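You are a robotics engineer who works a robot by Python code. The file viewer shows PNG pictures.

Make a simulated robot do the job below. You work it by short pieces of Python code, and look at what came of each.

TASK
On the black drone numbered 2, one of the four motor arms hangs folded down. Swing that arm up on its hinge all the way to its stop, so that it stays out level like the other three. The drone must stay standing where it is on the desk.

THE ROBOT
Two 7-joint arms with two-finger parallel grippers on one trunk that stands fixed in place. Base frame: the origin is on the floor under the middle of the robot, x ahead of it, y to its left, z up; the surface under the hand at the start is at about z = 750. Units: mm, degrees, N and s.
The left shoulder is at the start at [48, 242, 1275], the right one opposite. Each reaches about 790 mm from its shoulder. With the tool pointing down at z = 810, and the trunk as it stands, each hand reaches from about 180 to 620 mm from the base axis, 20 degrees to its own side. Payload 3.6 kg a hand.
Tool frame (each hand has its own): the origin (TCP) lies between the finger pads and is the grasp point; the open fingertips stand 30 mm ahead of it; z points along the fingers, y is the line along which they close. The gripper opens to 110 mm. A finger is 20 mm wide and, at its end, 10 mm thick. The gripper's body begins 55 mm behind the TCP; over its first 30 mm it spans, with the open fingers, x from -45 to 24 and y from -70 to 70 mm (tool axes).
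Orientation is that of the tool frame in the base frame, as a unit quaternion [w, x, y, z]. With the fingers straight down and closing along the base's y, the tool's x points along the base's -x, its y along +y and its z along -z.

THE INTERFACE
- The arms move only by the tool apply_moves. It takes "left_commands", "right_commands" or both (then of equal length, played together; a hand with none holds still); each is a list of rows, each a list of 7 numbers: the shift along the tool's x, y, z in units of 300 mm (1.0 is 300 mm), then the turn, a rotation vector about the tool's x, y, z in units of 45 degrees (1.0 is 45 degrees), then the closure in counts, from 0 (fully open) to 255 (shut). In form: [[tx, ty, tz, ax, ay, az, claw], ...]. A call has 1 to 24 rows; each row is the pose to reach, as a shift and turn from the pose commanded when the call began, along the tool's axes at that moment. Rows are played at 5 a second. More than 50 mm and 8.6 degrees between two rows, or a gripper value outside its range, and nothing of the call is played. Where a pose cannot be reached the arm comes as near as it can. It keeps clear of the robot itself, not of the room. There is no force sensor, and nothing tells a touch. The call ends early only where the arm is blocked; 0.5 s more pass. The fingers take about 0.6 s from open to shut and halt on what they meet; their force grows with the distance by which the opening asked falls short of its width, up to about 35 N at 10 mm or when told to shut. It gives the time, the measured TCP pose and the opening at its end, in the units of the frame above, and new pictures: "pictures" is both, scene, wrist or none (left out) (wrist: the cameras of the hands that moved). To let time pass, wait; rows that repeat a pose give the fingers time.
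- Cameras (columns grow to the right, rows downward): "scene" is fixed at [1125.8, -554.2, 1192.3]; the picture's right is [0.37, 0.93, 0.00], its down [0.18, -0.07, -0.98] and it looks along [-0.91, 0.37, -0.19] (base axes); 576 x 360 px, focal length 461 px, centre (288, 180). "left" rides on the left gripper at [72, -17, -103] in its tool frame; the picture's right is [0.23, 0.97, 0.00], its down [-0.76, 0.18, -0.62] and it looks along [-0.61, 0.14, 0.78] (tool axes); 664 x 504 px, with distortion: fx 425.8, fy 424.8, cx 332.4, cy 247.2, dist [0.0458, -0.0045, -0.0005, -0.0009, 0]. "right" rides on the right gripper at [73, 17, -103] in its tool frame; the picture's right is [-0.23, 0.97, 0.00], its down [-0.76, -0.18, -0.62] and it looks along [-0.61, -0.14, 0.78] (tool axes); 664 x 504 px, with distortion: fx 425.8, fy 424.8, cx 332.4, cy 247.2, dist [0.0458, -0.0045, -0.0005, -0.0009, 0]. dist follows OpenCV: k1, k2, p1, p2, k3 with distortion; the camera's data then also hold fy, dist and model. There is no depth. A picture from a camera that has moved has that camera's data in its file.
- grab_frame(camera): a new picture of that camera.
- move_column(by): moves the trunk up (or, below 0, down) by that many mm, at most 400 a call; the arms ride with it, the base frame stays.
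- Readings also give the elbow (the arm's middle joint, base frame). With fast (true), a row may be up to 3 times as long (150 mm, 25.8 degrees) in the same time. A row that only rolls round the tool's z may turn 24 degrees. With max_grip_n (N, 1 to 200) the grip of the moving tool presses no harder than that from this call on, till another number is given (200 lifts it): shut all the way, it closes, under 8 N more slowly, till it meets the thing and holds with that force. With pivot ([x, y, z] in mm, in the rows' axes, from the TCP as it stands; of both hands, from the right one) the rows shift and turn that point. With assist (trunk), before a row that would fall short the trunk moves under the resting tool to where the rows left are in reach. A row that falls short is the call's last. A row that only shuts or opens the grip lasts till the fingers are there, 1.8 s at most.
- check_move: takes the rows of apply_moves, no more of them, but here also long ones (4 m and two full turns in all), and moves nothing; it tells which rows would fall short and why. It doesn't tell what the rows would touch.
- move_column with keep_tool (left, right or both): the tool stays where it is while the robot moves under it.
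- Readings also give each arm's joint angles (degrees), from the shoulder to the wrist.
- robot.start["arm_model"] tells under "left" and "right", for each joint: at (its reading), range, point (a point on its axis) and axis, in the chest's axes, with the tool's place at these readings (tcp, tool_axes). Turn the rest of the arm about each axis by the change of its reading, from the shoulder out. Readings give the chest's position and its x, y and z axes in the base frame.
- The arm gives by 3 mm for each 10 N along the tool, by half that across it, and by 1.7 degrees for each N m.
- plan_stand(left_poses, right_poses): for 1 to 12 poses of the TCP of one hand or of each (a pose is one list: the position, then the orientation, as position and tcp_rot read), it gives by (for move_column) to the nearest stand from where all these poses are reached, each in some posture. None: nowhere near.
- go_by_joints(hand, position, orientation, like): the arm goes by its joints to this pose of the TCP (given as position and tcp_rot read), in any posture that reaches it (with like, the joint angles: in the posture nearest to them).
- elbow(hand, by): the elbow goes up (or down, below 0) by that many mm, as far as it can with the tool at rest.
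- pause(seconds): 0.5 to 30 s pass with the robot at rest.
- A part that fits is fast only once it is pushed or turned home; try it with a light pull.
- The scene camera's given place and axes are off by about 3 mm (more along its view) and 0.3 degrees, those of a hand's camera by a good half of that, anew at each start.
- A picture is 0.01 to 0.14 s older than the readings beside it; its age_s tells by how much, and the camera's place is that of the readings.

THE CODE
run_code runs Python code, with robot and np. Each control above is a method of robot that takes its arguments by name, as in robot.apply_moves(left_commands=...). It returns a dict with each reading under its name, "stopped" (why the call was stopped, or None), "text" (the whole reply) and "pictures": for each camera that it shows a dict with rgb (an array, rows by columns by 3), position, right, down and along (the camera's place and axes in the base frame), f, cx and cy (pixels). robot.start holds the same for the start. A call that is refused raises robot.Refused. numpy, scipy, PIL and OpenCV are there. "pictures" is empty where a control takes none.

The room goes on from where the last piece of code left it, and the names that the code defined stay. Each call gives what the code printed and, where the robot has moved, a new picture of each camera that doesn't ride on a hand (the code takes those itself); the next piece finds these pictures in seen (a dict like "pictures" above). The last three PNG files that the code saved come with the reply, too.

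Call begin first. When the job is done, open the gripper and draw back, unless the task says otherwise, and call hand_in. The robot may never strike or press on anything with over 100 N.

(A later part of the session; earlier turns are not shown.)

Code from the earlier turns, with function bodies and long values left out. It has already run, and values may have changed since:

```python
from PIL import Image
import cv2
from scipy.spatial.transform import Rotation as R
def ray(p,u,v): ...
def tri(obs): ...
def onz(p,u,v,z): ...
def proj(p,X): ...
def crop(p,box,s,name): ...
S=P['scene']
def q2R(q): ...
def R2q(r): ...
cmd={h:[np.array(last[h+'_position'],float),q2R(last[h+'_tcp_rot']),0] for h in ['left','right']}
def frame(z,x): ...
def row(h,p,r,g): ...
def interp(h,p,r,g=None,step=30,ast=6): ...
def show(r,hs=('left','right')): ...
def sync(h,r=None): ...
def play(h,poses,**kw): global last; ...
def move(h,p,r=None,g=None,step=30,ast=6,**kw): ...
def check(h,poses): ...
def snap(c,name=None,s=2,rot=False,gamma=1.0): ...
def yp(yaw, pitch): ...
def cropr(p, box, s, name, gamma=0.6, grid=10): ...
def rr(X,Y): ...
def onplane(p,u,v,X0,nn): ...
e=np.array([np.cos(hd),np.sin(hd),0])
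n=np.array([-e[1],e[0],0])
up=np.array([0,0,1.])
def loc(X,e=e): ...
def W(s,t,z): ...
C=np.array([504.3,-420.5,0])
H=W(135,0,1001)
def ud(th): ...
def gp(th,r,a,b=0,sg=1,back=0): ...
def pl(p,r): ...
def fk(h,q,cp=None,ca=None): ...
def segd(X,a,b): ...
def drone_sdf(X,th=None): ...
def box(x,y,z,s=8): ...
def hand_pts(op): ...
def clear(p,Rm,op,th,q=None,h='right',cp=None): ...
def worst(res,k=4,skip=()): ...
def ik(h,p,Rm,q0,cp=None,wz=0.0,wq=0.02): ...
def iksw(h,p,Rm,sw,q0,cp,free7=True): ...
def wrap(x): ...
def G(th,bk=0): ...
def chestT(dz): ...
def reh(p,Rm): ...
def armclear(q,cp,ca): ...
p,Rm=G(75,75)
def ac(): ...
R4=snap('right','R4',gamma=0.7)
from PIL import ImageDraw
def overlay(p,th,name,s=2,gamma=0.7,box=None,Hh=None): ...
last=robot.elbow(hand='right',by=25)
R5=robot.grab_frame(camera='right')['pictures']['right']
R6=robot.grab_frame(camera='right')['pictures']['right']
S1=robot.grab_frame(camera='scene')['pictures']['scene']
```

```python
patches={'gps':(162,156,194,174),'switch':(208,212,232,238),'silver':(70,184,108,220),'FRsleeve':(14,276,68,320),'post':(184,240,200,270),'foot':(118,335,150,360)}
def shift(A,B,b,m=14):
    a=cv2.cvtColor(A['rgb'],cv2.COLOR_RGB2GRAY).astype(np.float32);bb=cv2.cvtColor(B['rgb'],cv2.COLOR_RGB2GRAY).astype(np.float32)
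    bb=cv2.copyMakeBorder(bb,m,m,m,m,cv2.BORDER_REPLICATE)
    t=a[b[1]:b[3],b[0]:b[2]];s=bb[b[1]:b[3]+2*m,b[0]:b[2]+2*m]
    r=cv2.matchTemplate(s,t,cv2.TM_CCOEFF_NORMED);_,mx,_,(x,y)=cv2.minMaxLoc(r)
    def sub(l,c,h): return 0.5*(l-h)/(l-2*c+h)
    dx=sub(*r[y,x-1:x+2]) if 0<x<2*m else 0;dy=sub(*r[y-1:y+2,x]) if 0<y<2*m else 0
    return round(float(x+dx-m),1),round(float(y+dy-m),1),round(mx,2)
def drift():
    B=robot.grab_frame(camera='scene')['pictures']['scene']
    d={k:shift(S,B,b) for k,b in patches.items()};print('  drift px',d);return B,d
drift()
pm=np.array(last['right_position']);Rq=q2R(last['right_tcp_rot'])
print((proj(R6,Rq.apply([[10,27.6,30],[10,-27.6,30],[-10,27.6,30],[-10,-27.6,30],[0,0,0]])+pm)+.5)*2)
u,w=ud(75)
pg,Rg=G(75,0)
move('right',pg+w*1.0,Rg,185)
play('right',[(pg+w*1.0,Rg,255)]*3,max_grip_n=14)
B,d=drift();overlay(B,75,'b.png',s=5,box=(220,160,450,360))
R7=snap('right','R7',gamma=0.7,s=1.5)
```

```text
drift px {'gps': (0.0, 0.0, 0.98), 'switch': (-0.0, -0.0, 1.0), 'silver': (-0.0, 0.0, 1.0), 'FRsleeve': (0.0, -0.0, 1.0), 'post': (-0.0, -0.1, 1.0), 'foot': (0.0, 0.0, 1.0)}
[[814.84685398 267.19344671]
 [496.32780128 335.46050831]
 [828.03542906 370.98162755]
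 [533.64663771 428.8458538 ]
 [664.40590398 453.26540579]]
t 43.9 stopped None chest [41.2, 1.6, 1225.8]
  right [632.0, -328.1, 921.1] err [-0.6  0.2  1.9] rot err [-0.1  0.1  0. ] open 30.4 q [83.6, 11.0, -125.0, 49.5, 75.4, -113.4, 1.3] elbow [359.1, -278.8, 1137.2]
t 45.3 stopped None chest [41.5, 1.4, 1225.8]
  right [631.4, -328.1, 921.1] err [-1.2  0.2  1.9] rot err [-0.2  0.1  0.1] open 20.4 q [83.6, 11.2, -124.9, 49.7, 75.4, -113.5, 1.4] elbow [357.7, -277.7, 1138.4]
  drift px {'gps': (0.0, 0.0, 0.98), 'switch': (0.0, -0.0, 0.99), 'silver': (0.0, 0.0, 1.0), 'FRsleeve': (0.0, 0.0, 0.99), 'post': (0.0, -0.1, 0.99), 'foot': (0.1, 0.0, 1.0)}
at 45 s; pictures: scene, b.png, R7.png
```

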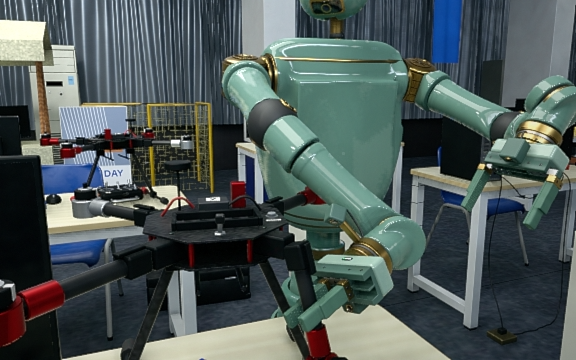

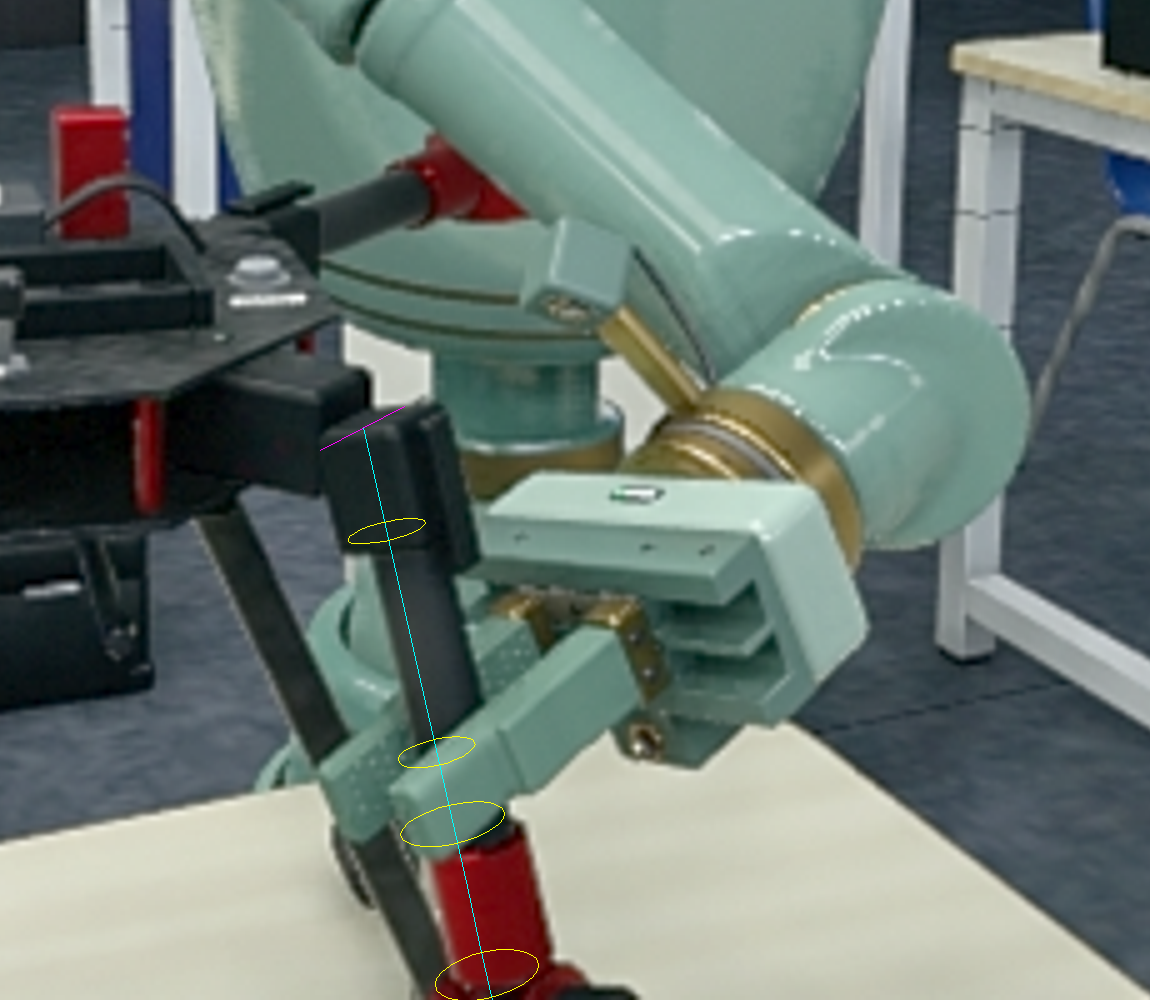

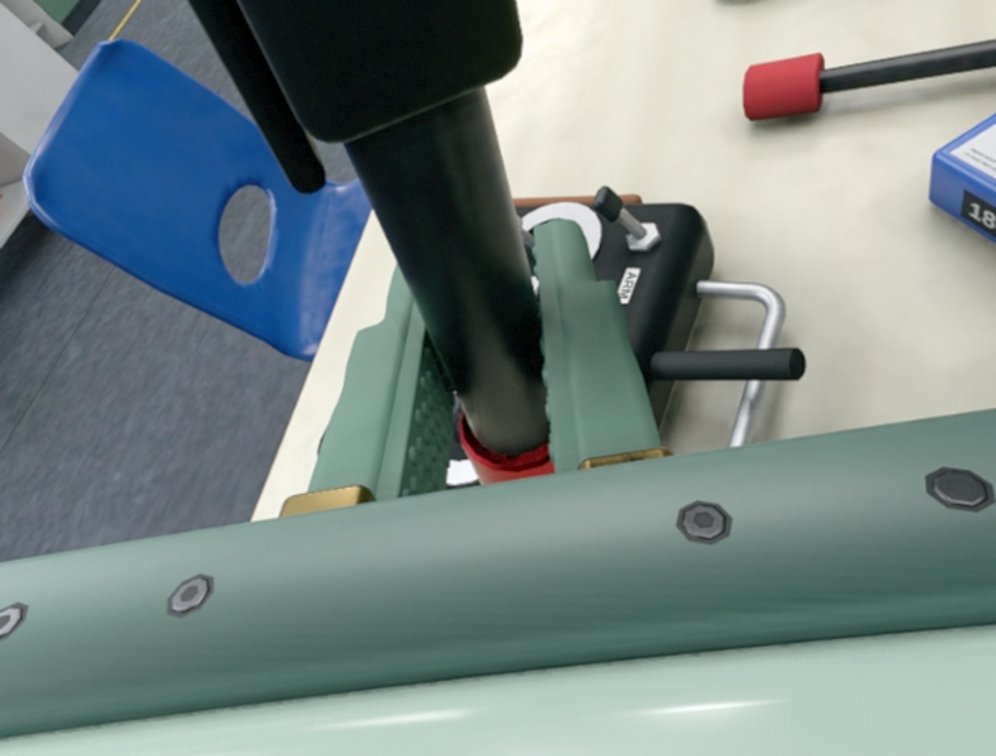

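```python
Hc=W(135,0,998.5);TH=75.
def swing(to,corr=np.zeros(3),st=2.0,**kw):
    global TH,Hc
    p0,r0,g=cmd['right'];N=int(np.ceil(abs(TH-to)/st));ps=[]
    for t in np.arange(1,N+1)/N:
        D=R.from_rotvec(-n*np.radians(TH-to)*t)
        ps.append((Hc+D.apply(p0-Hc)+np.array(corr)*t,D*r0,g))
    r=play('right',ps,**kw);TH=to;Hc=Hc+corr
    print('  th',TH,ac());return drift()
D=R.from_rotvec(-n*np.radians(75));print(D.apply(ud(75)[0]),e)
B,d=swing(65)
if max(abs(v[0])+abs(v[1]) for v in d.values())<3: B,d=swing(50)
overlay(B,TH,'b.png',s=5,box=(220,160,450,360))
R8=snap('right','R8',gamma=0.7,s=1.5)
```

```text
[ 0.81208353  0.58354121 -0.        ] [0.81208353 0.58354121 0.        ]
t 46.7 stopped None chest [41.8, -1.7, 1227.1]
  right [641.8, -321.5, 924.3] err [-1.7 -1.  -0. ] rot err [-0.1  0.5  0.3] open 20.9 q [84.8, 12.2, -123.5, 51.4, 72.7, -109.7, 7.4] elbow [362.3, -283.3, 1144.6]
  th 65 [('arms', 22), ('body', 39)]
  drift px {'gps': (0.2, 0.0, 0.94), 'switch': (0.2, 0.3, 0.94), 'silver': (0.9, 0.1, 0.98), 'FRsleeve': (-0.2, 0.1, 0.97), 'post': (0.1, 0.1, 0.94), 'foot': (0.7, -0.4, 0.98)}
t 48.8 stopped None chest [41.7, -1.4, 1227.2]
  right [657.5, -310.2, 936.1] err [-0.6 -0.2 -0.2] rot err [-0.2  0.1  0. ] open 20.4 q [86.3, 13.5, -121.2, 54.2, 68.4, -105.5, 18.1] elbow [362.2, -291.2, 1154.0]
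  th 50 [('arms', 32), ('body', 45)]
  drift px {'gps': (0.1, 0.0, 0.94), 'switch': (0.5, 0.2, 0.94), 'silver': (0.9, 0.1, 0.98), 'FRsleeve': (0.2, 0.3, 0.95), 'post': (0.3, 0.0, 0.93), 'foot': (0.7, -0.3, 0.99)}
at 49 s; pictures: scene, b.png, R8.png
```

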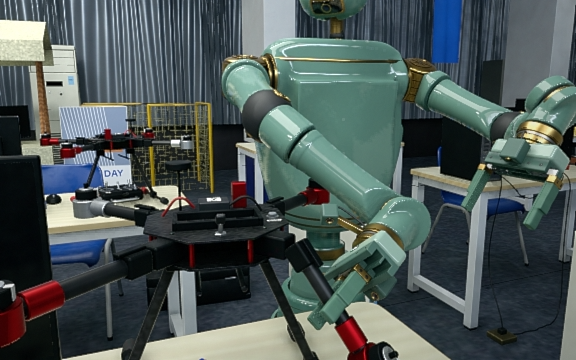

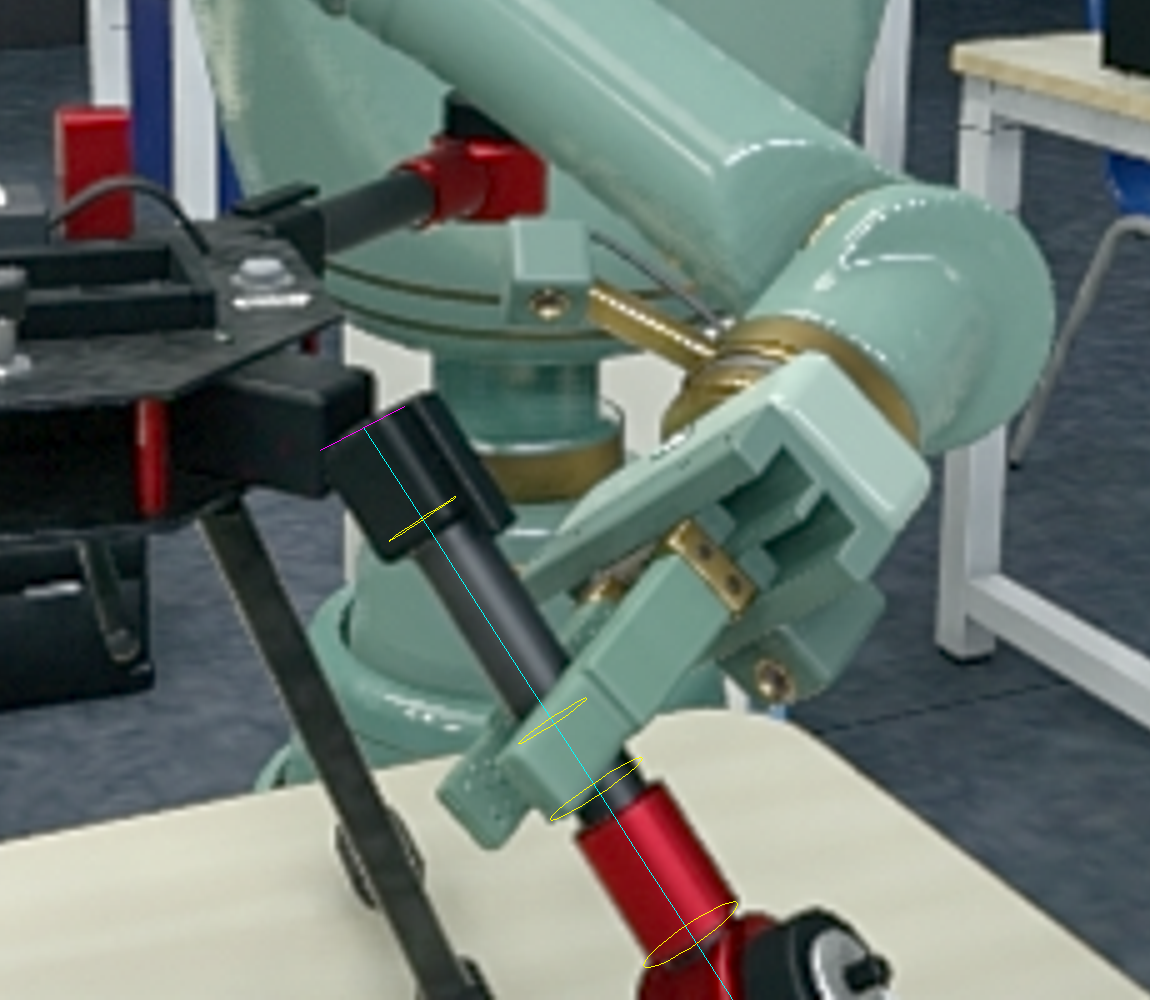

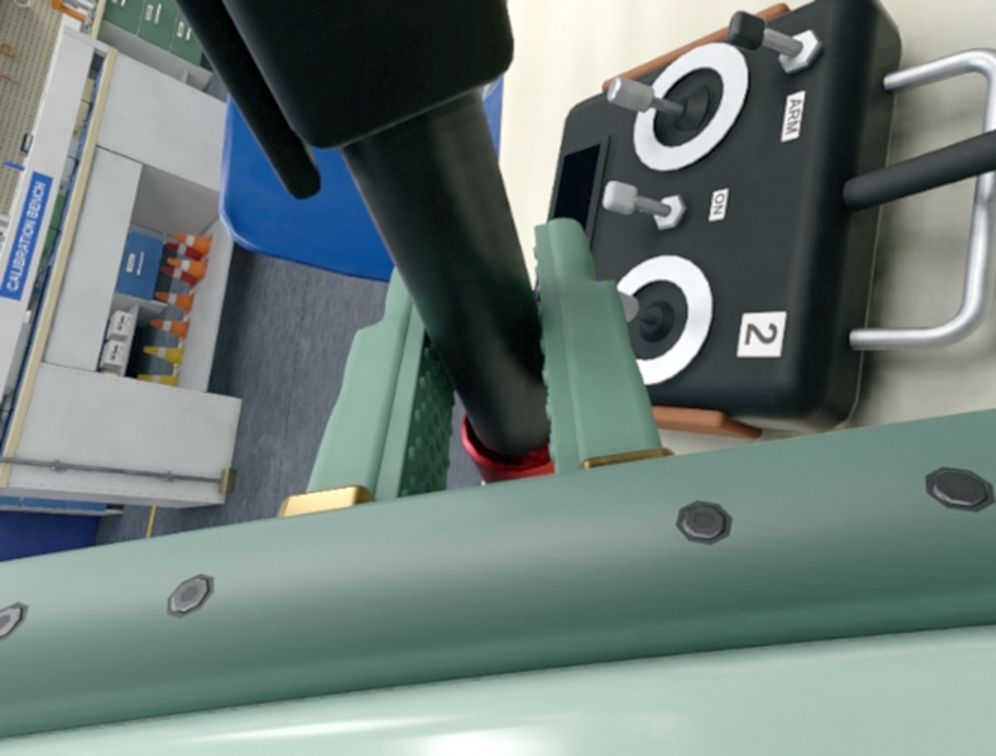

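```python
for to in [35,20,10]:
    B,d=swing(to)
    if last['stopped'] or max(abs(v[0])+abs(v[1]) for v in d.values())>4: break
overlay(B,TH,'b.png',s=5,box=(220,140,450,340))
R9=snap('right','R9',gamma=0.7,s=1.5)
```

```text
t 50.8 stopped None chest [41.9, -1.5, 1227.2]
  right [671.6, -302.1, 952.6] err [ 2.  -0.4  0.1] rot err [-0.   0.2 -0.1] open 20.1 q [88.3, 16.2, -119.0, 59.0, 63.5, -102.1, 29.5] elbow [364.0, -302.4, 1166.9]
  th 35 [('arms', 41), ('body', 48)]
  drift px {'gps': (0.1, 0.0, 0.95), 'switch': (0.2, 0.2, 0.97), 'silver': (0.9, 0.1, 0.98), 'FRsleeve': (-0.2, 0.2, 0.95), 'post': (0.0, 0.0, 0.96), 'foot': (0.6, -0.4, 0.98)}
t 52.7 stopped None chest [41.2, -1.1, 1228.3]
  right [678.7, -296.7, 972.2] err [ 1.3 -0.6  0.4] rot err [ 0.  -0.1 -0.2] open 20.1 q [90.3, 19.1, -118.0, 64.5, 58.6, -99.7, 42.6] elbow [358.5, -321.0, 1180.7]
  th 20 [('arms', 49), ('body', 54)]
  drift px {'gps': (0.0, 0.0, 0.98), 'switch': (-0.5, 0.1, 0.95), 'silver': (0.7, 0.2, 0.97), 'FRsleeve': (-1.0, 0.2, 0.95), 'post': (-0.5, -0.1, 0.95), 'foot': (0.3, 0.1, 0.98)}
t 54.1 stopped None chest [41.2, -1.1, 1228.3]
  right [681.9, -294.5, 988.0] err [ 1.7 -0.4  2.2] rot err [ 0.2  0.  -0.4] open 20.1 q [91.1, 21.8, -116.4, 68.6, 54.5, -99.1, 51.3] elbow [357.4, -333.8, 1183.5]
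  th 10 [('arms', 51), ('body', 54)]
  drift px {'gps': (-0.1, -0.0, 0.95), 'switch': (-1.7, -0.0, 0.97), 'silver': (0.2, 0.2, 0.97), 'FRsleeve': (-3.5, 0.9, 0.92), 'post': (-1.6, -0.1, 0.96), 'foot': (-0.1, -0.2, 0.98)}
at 54 s; pictures: scene, b.png, R9.png
```

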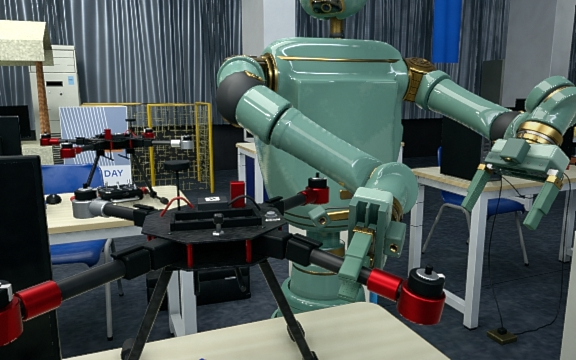

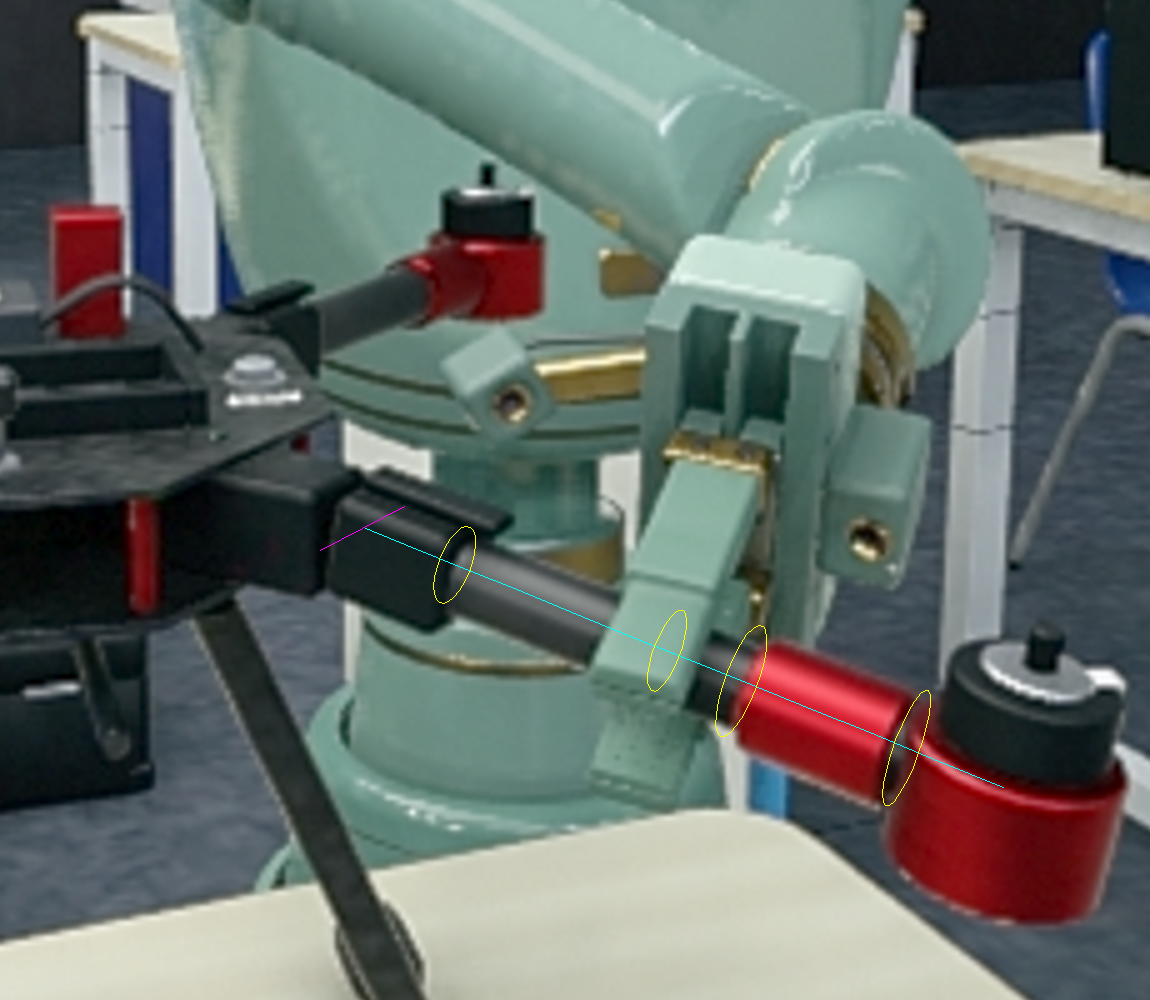

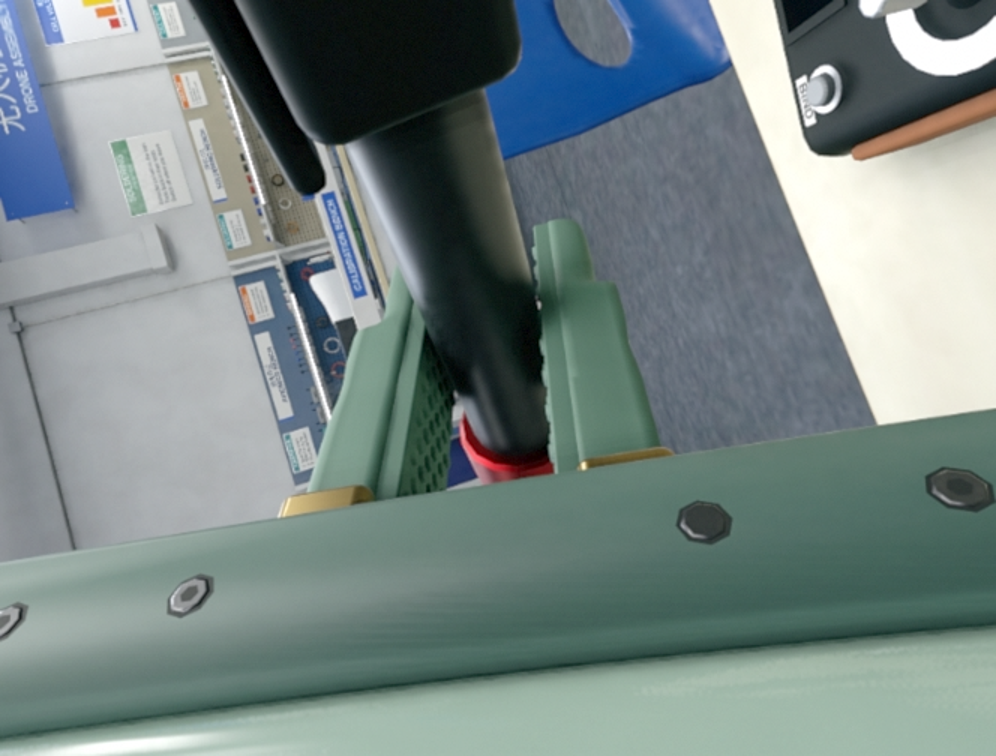

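```python
patches.update({'NLmotor':(303,172,332,205),'bind':(262,209,284,222),'Lleg':(283,318,308,345)})
B,d=swing(4,corr=e*1.0+n*0.7,st=1.5)
B,d=swing(0,st=1.0)
overlay(B,TH,'b.png',s=5,box=(220,140,450,340))
R9=snap('right','R9',gamma=0.7,s=1.5)
```

```text
t 55.2 stopped None chest [41.8, -0.4, 1226.6]
  right [680.6, -293.3, 996.2] err [-0.7 -0.9  1.8] rot err [-0.1 -0.4 -0.5] open 20.7 q [92.0, 22.8, -116.4, 71.1, 52.7, -99.5, 57.7] elbow [356.5, -339.3, 1187.9]
  th 4 [('arms', 53), ('body', 56)]
  drift px {'gps': (0.1, 0.0, 0.97), 'switch': (-0.1, 0.1, 0.98), 'silver': (0.6, 0.1, 0.97), 'FRsleeve': (-0.4, 0.0, 0.97), 'post': (-0.2, -0.0, 0.96), 'foot': (0.2, 0.0, 0.99), 'NLmotor': (0.6, 0.1, 0.93), 'bind': (0.1, 0.1, 0.98), 'Lleg': (0.2, -0.3, 0.86)}
t 56.5 stopped None chest [42.2, -0.5, 1226.5]
  right [679.7, -292.1, 1000.2] err [-1.7  0.3  0.1] rot err [ 0.   0.2 -0. ] open 20.3 q [92.2, 24.2, -115.7, 73.2, 51.0, -99.4, 60.7] elbow [355.0, -345.0, 1191.9]
  th 0 [('arms', 52), ('body', 55)]
  drift px {'gps': (0.0, -0.0, 0.98), 'switch': (-0.1, -0.2, 0.97), 'silver': (0.4, 0.2, 0.97), 'FRsleeve': (-0.4, -0.2, 0.97), 'post': (-0.1, -0.2, 0.96), 'foot': (0.2, 0.1, 0.99), 'NLmotor': (0.3, -0.0, 0.94), 'bind': (-0.0, -0.2, 0.96), 'Lleg': (-0.1, -0.6, 0.86)}
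at 56 s; pictures: scene, b.png, R9.png
```

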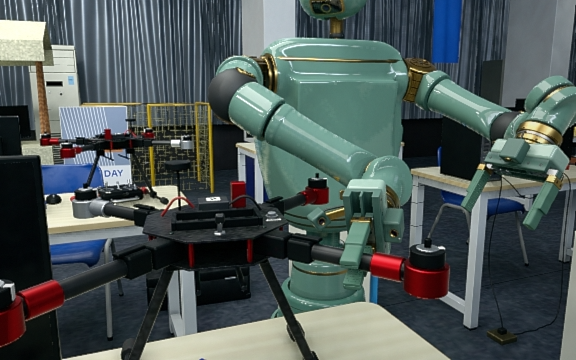

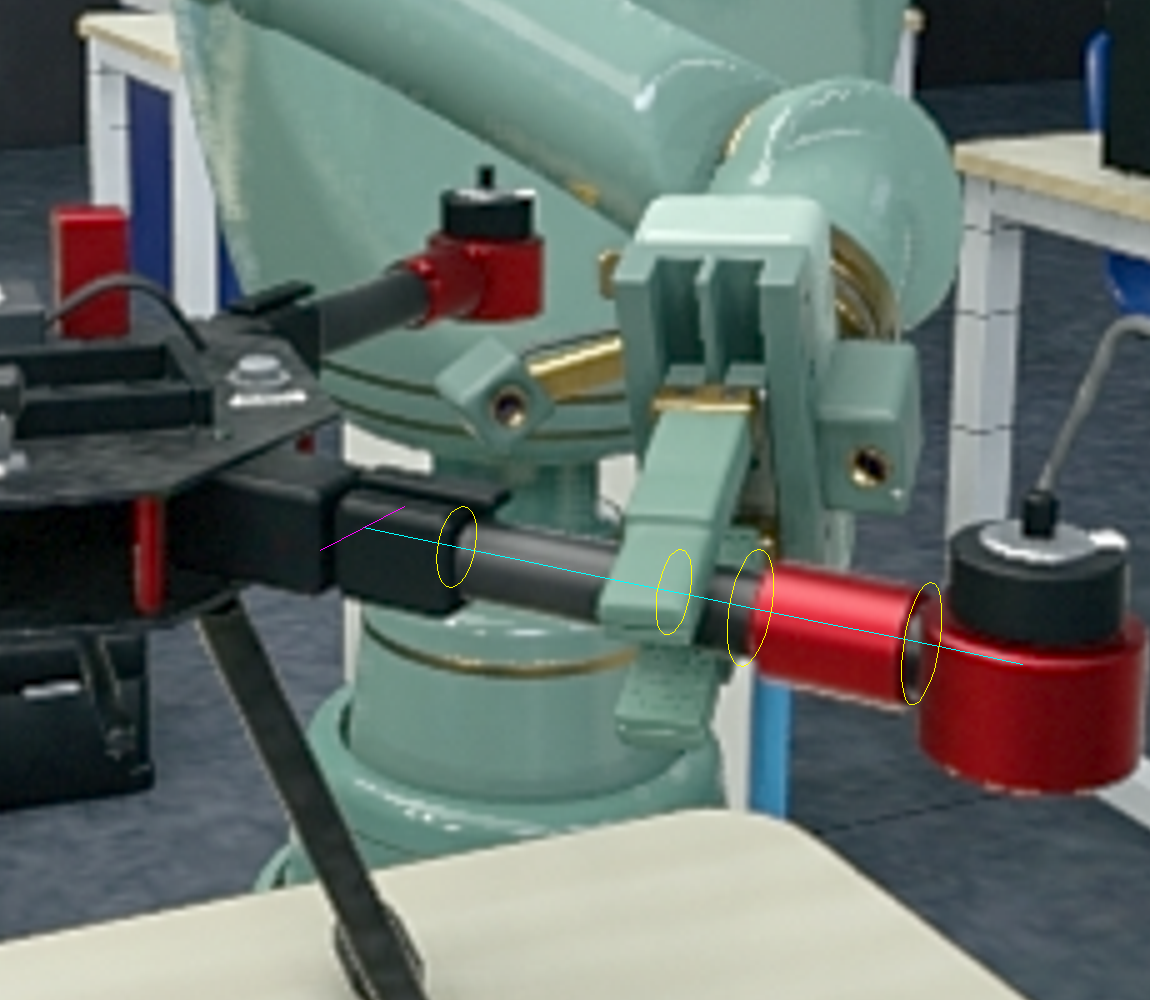

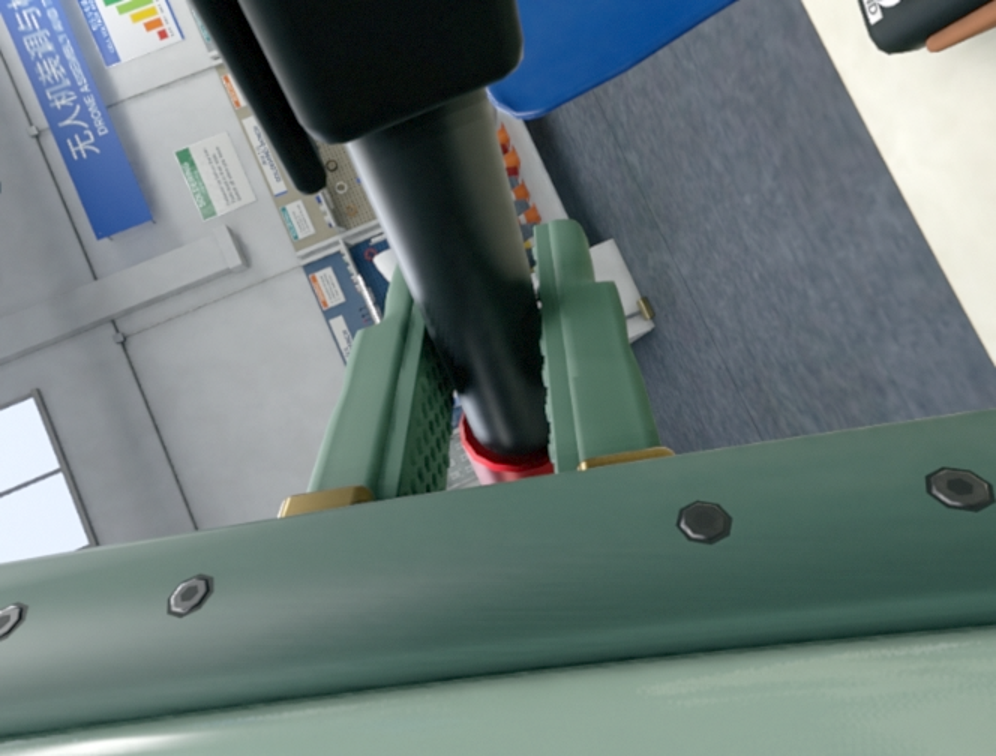

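```python
B0=B
def rel(B):
    print('  motor',shift(B0,B,(404,240,450,300)),'block',shift(B0,B,(262,232,286,260)),'bind',shift(B0,B,(262,209,284,222)),'switch',shift(B0,B,patches['switch']))
for to in [-1.5,-3.0]:
    B,d=swing(to,st=0.75);rel(B)
    if d['bind'][1]<-1.5: break
overlay(B,0,'b.png',s=5,box=(220,140,460,340))
R10=snap('right','R10',gamma=0.7,s=1.5)
```

```text
t 57.1 stopped None chest [42.1, -0.6, 1226.5]
  right [681.7, -295.3, 1004.2] err [ 0.4 -2.9  1.9] rot err [-0.3  0.6 -0.3] open 20.3 q [92.4, 24.6, -115.5, 73.5, 50.5, -99.2, 61.3] elbow [355.7, -346.0, 1192.1]
  th -1.5 [('arms', 53), ('body', 55)]
  drift px {'gps': (-0.1, -0.2, 0.86), 'switch': (-1.5, -1.6, 0.9), 'silver': (0.1, 0.5, 0.93), 'FRsleeve': (-2.9, -1.1, 0.96), 'post': (-1.5, -1.7, 0.9), 'foot': (0.3, 0.0, 0.97), 'NLmotor': (0.2, -1.0, 0.94), 'bind': (-0.9, -1.7, 0.91), 'Lleg': (1.1, -0.4, 0.86)}
  motor (-0.9, -3.1, 0.95) block (-1.0, -1.5, 0.95) bind (-1.1, -1.4, 0.9) switch (-1.4, -1.4, 0.91)
at 57 s; pictures: scene, b.png, R10.png
```

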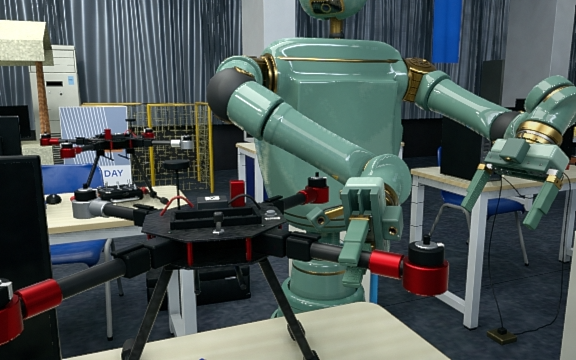

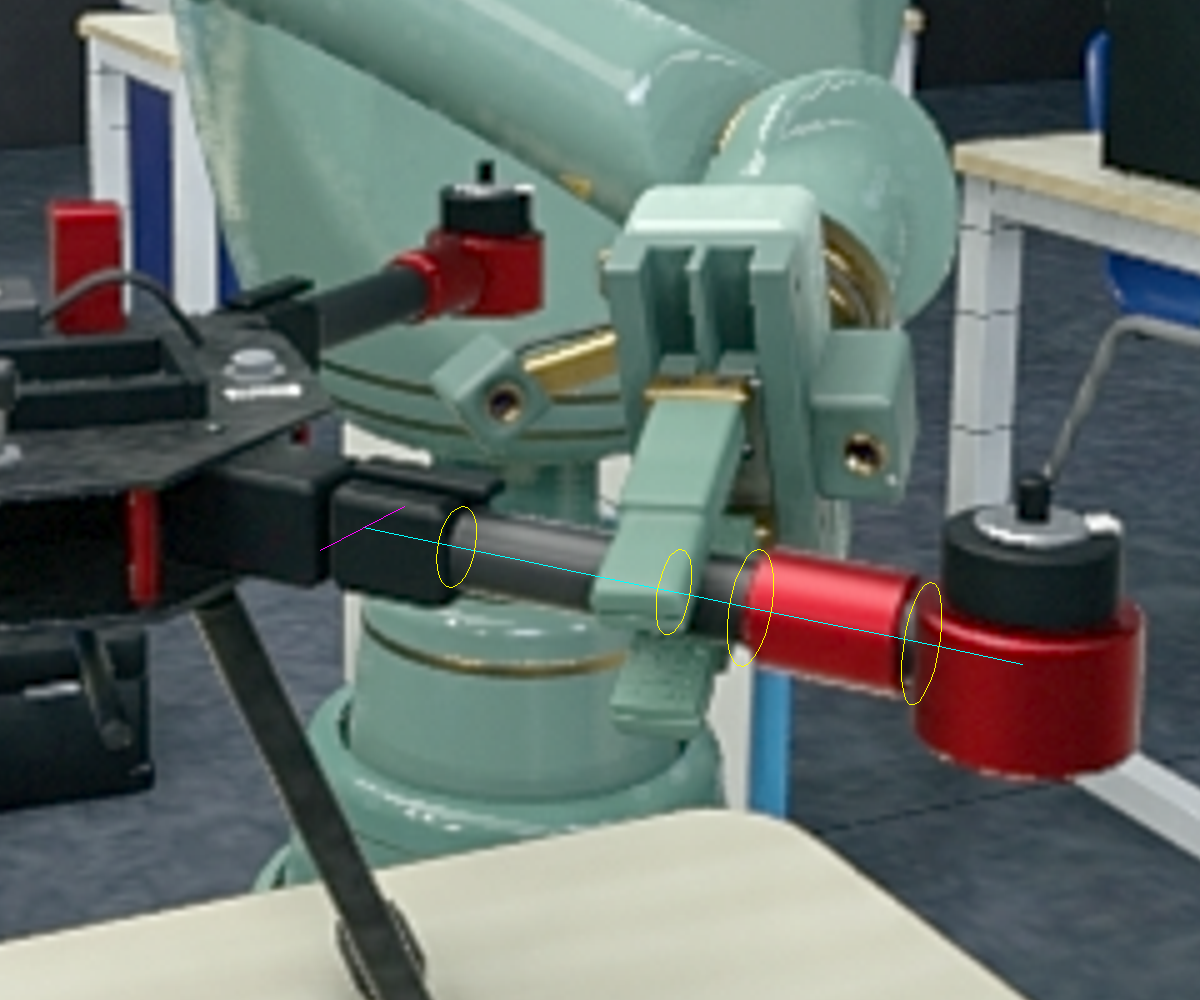

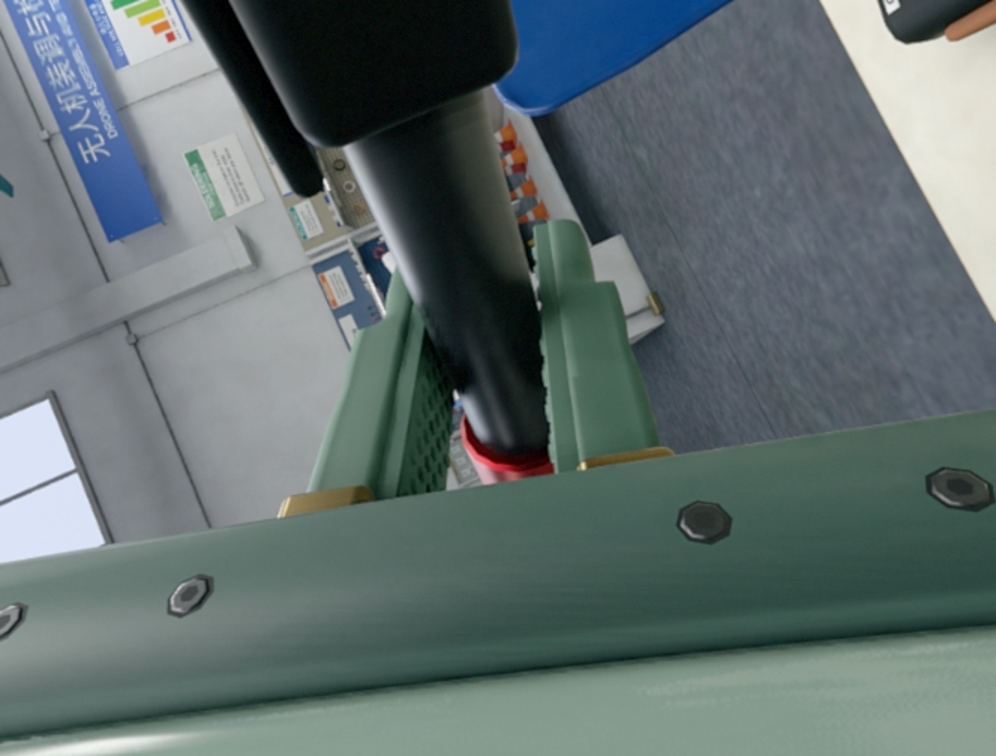

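```python
B,d=swing(-0.3,st=0.4);rel(B)
p0,r0,_=cmd['right']
play('right',[(p0,r0,g) for g in (205,200,195,190,180,175,175)])
B,d=drift();rel(B)
last=robot.pause(seconds=2)
B,d=drift();rel(B)
overlay(B,0,'b.png',s=5,box=(220,140,460,340))
R11=snap('right','R11',gamma=0.7,s=1.5)
```

```text
t 58.2 stopped None chest [41.9, -0.5, 1227.4]
  right [682.4, -291.6, 1001.5] err [1.  0.8 0.9] rot err [-0.2  0.1 -0.1] open 20.1 q [92.0, 24.2, -115.5, 73.1, 50.5, -99.4, 61.0] elbow [353.6, -348.1, 1188.8]
  th -0.3 [('arms', 52), ('body', 55)]
  drift px {'gps': (0.2, -0.0, 0.91), 'switch': (0.7, -0.4, 0.92), 'silver': (0.9, 0.3, 0.95), 'FRsleeve': (0.2, -0.3, 0.95), 'post': (0.8, -0.4, 0.92), 'foot': (0.9, -0.2, 0.99), 'NLmotor': (1.0, 0.1, 0.94), 'bind': (0.8, -0.3, 0.92), 'Lleg': (1.1, -0.1, 0.87)}
  motor (0.9, -0.6, 0.92) block (1.0, -0.1, 0.99) bind (0.7, -0.1, 0.96) switch (0.8, -0.2, 0.96)
t 60.7 stopped None chest [41.6, 1.2, 1228.3]
  right [680.6, -293.0, 1002.9] err [-0.8 -0.6  2.3] rot err [-0.2  0.3 -0.1] open 34.1 q [92.0, 24.4, -115.4, 73.3, 50.6, -99.5, 60.8] elbow [354.2, -348.1, 1189.6]
  drift px {'gps': (0.2, 0.1, 0.9), 'switch': (0.8, 0.2, 0.95), 'silver': (1.1, 0.2, 0.97), 'FRsleeve': (0.3, 1.1, 0.97), 'post': (0.7, 0.1, 0.93), 'foot': (1.0, -0.1, 1.0), 'NLmotor': (1.3, 0.4, 0.91), 'bind': (0.9, 0.1, 0.96), 'Lleg': (0.9, 0.2, 0.87)}
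  motor (1.3, 2.0, 0.94) block (1.0, 0.7, 0.97) bind (0.9, 0.4, 0.89) switch (0.9, 0.5, 0.91)
  drift px {'gps': (0.2, 0.1, 0.9), 'switch': (0.8, 0.2, 0.95), 'silver': (1.1, 0.2, 0.97), 'FRsleeve': (0.3, 1.1, 0.97), 'post': (0.7, 0.1, 0.93), 'foot': (1.0, -0.1, 1.0), 'NLmotor': (1.3, 0.4, 0.9), 'bind': (0.9, 0.1, 0.96), 'Lleg': (0.9, 0.2, 0.87)}
  motor (1.3, 2.0, 0.94) block (1.0, 0.7, 0.96) bind (0.9, 0.4, 0.89) switch (0.9, 0.5, 0.91)
at 63 s; pictures: scene, b.png, R11.png
```

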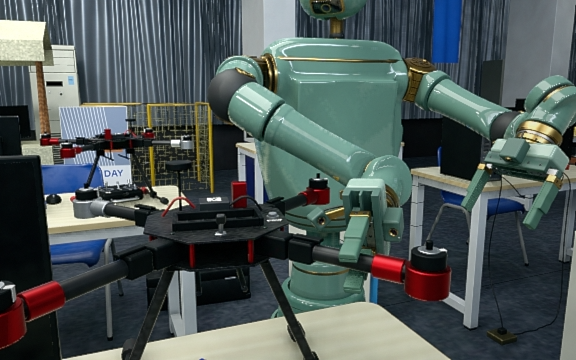

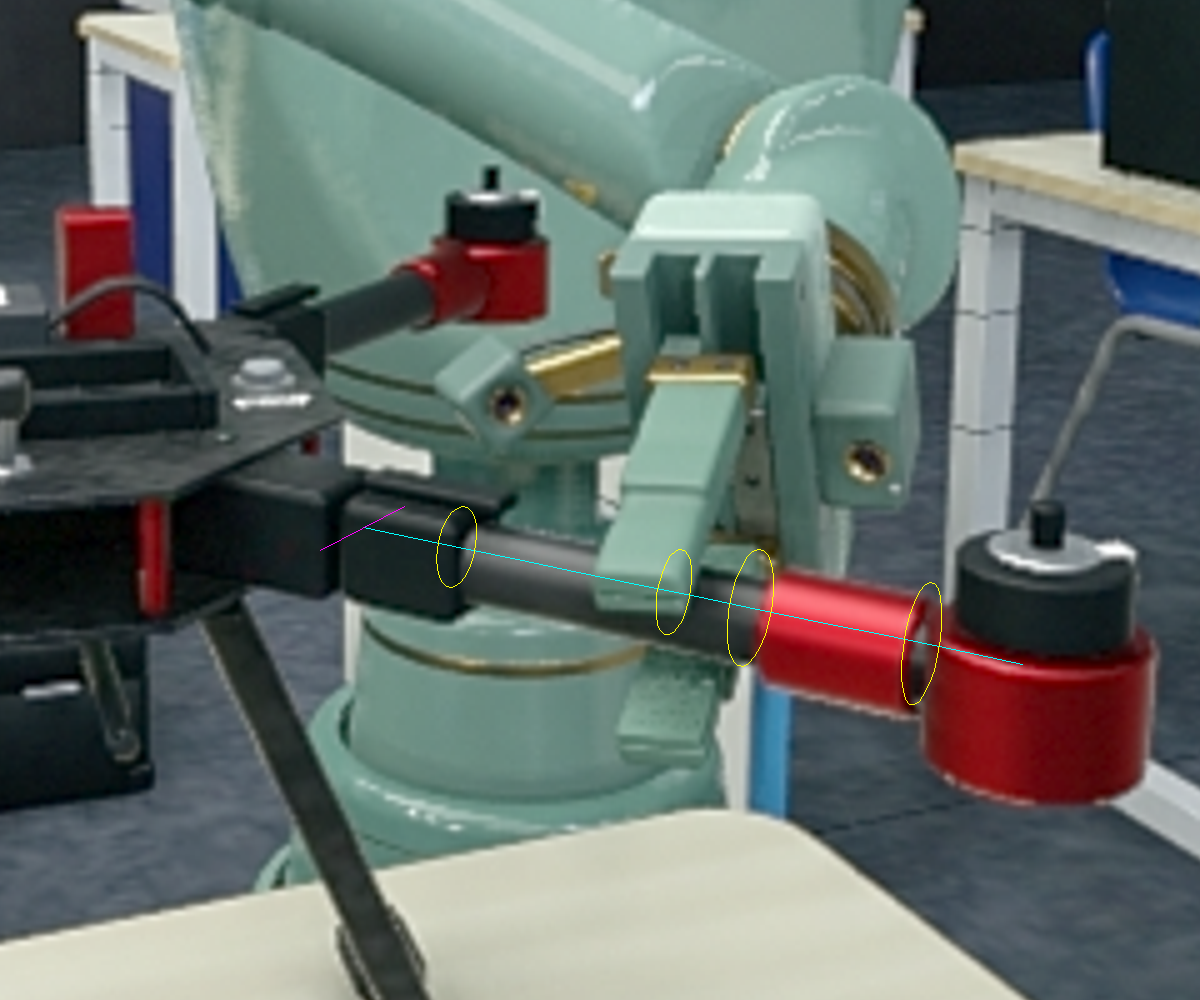

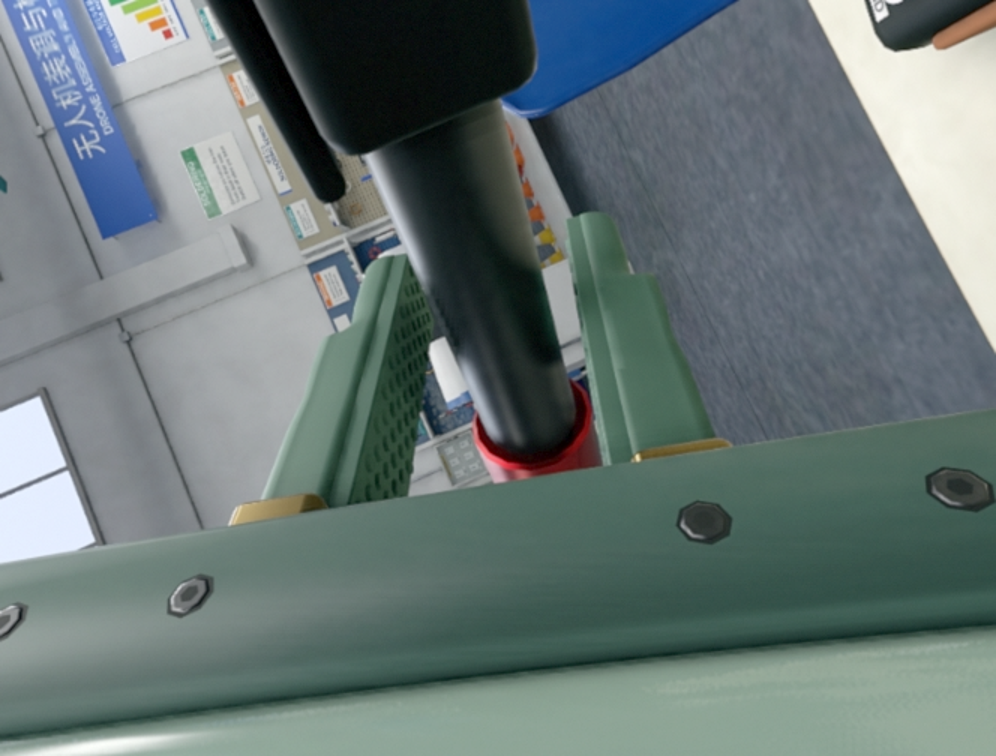

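```python
p0,r0,_=cmd['right']
move('right',p0,r0,120)
zt=r0.apply([0,0,1])
move('right',p0-zt*90,r0,step=12);print(ac())
B,d=drift();rel(B)
R12=snap('right','R12',gamma=0.7,s=1.5)
overlay(B,0,'b.png',s=5,box=(220,140,460,340))
```

```text
t 63.3 stopped None chest [41.6, 1.3, 1228.3]
  right [680.7, -293.0, 1002.8] err [-0.7 -0.6  2.2] rot err [-0.2  0.3 -0.2] open 58.1 q [92.0, 24.3, -115.3, 73.1, 50.6, -99.4, 60.6] elbow [352.6, -345.5, 1188.7]
t 65.3 stopped None chest [41.9, 0.6, 1225.2]
  right [617.0, -236.4, 1029.9] err [-0.2 -1.   2.2] rot err [-0.1  0.2 -0.1] open 58.1 q [94.1, 25.1, -111.7, 92.0, 64.8, -125.2, 75.9] elbow [353.6, -350.4, 1201.5]
[('arms', 65), ('top', 87)]
  drift px {'gps': (0.2, 0.1, 0.9), 'switch': (0.8, 0.3, 0.94), 'silver': (1.1, 0.2, 0.97), 'FRsleeve': (0.3, 1.1, 0.96), 'post': (0.7, 0.2, 0.93), 'foot': (0.9, -0.2, 1.0), 'NLmotor': (1.0, 0.4, 0.86), 'bind': (0.9, 0.1, 0.96), 'Lleg': (0.9, 0.2, 0.87)}
  motor (1.3, 2.0, 0.94) block (1.0, 0.7, 0.97) bind (0.9, 0.4, 0.89) switch (0.8, 0.5, 0.91)
at 65 s; pictures: scene, R12.png, b.png
```

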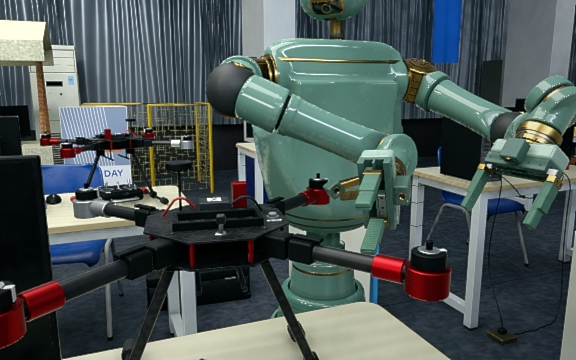

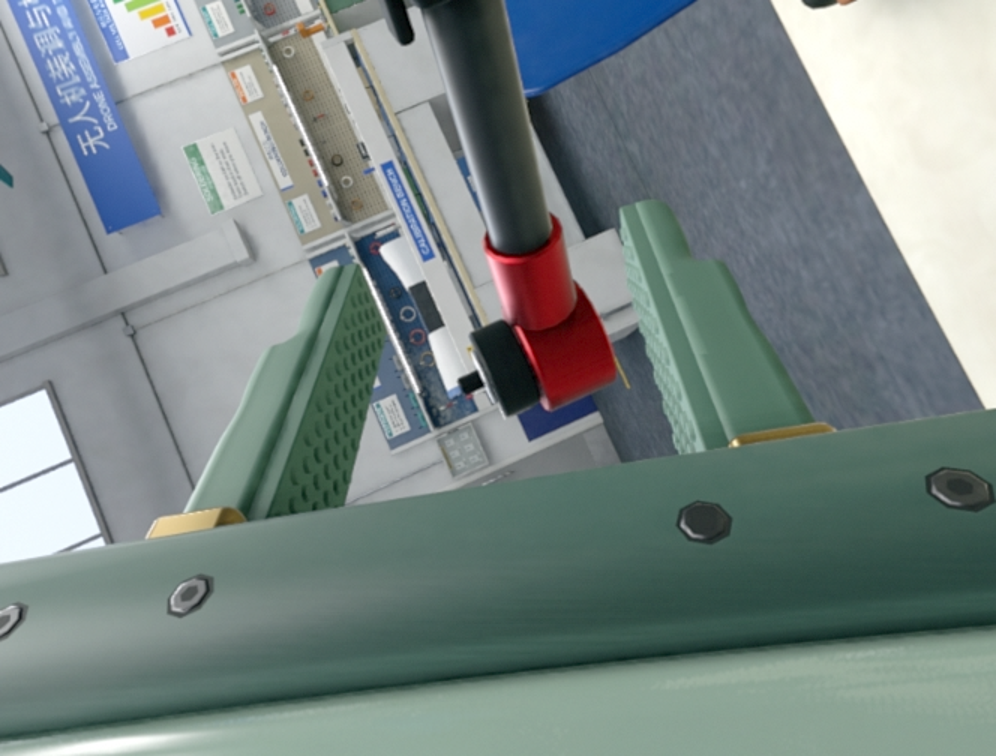

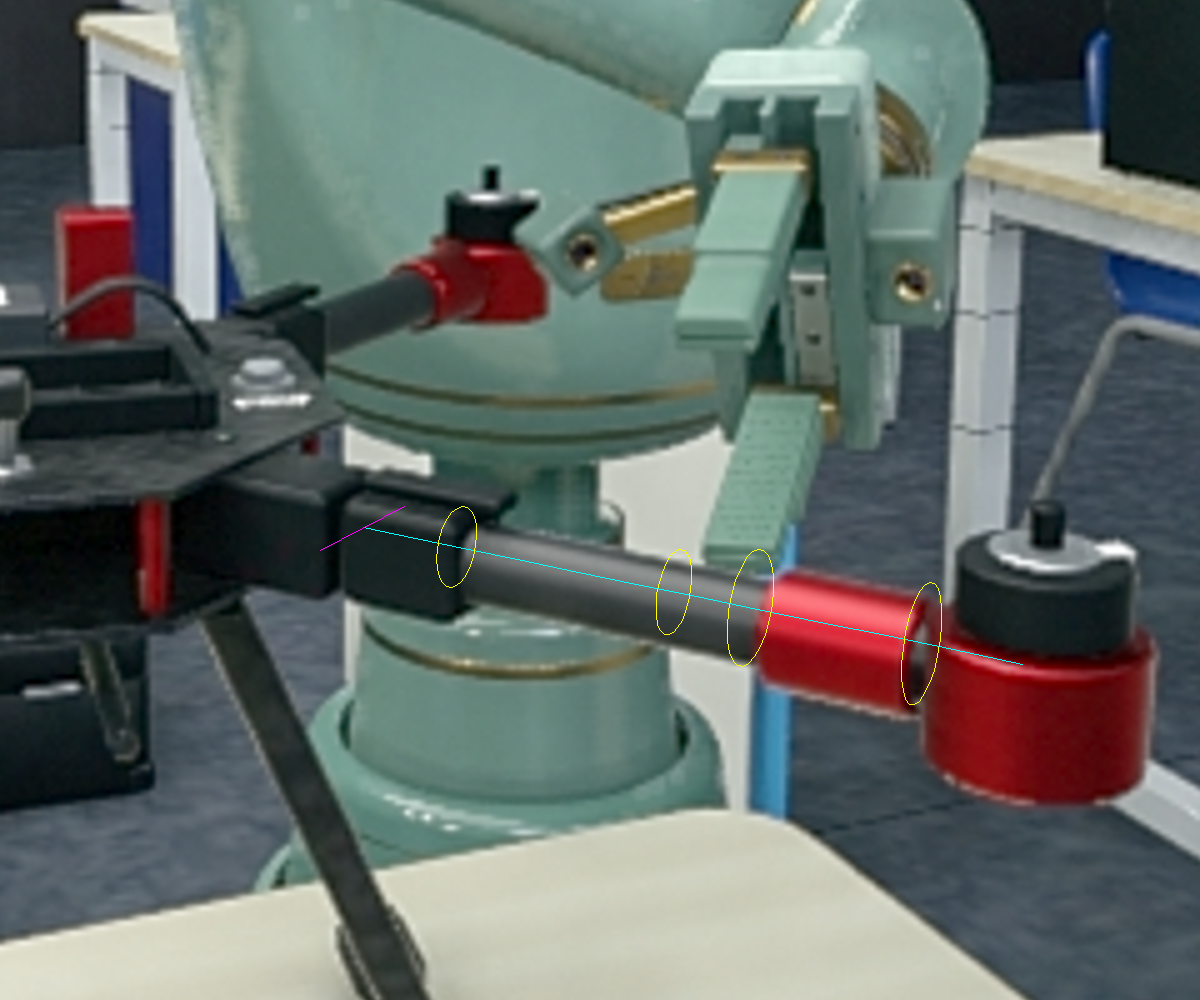

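```python
overlay(R12,0,'a.png',s=4,box=(230,0,460,300))
# scene: sub-pixel slopes of both front arms, via points picked on the outline
def zs(p,pts,d):
    nn=np.array([-d[1],d[0],0]);return np.array([loc(onplane(p,u,v,C,nn),d) for u,v in pts])
cropr(B,(0,230,180,350),7,'b.png',gamma=0.7)
cropr(B,(280,220,460,310),7,'c.png',gamma=0.7)
pts=[(433/1.5,30/1.5),(507/1.5,20/1.5),(488/1.5,232/1.5),(549/1.5,220/1.5)]
print(zs(R12,pts,e))
print('shaft top',tri([(R12,459/1.5,386/1.5),(B,220+1047/5-.5,140+506/5-.5)]))
```

```text
[[ 175.2   -0.  1008.8]
 [ 179.8   -0.   989.1]
 [ 240.2    0.  1010.3]
 [ 245.8    0.   988.7]]
shaft top (array([ 752. , -242.7, 1038.8]), [1.8, 1.8])
at 65 s; pictures: a.png, b.png, c.png
```

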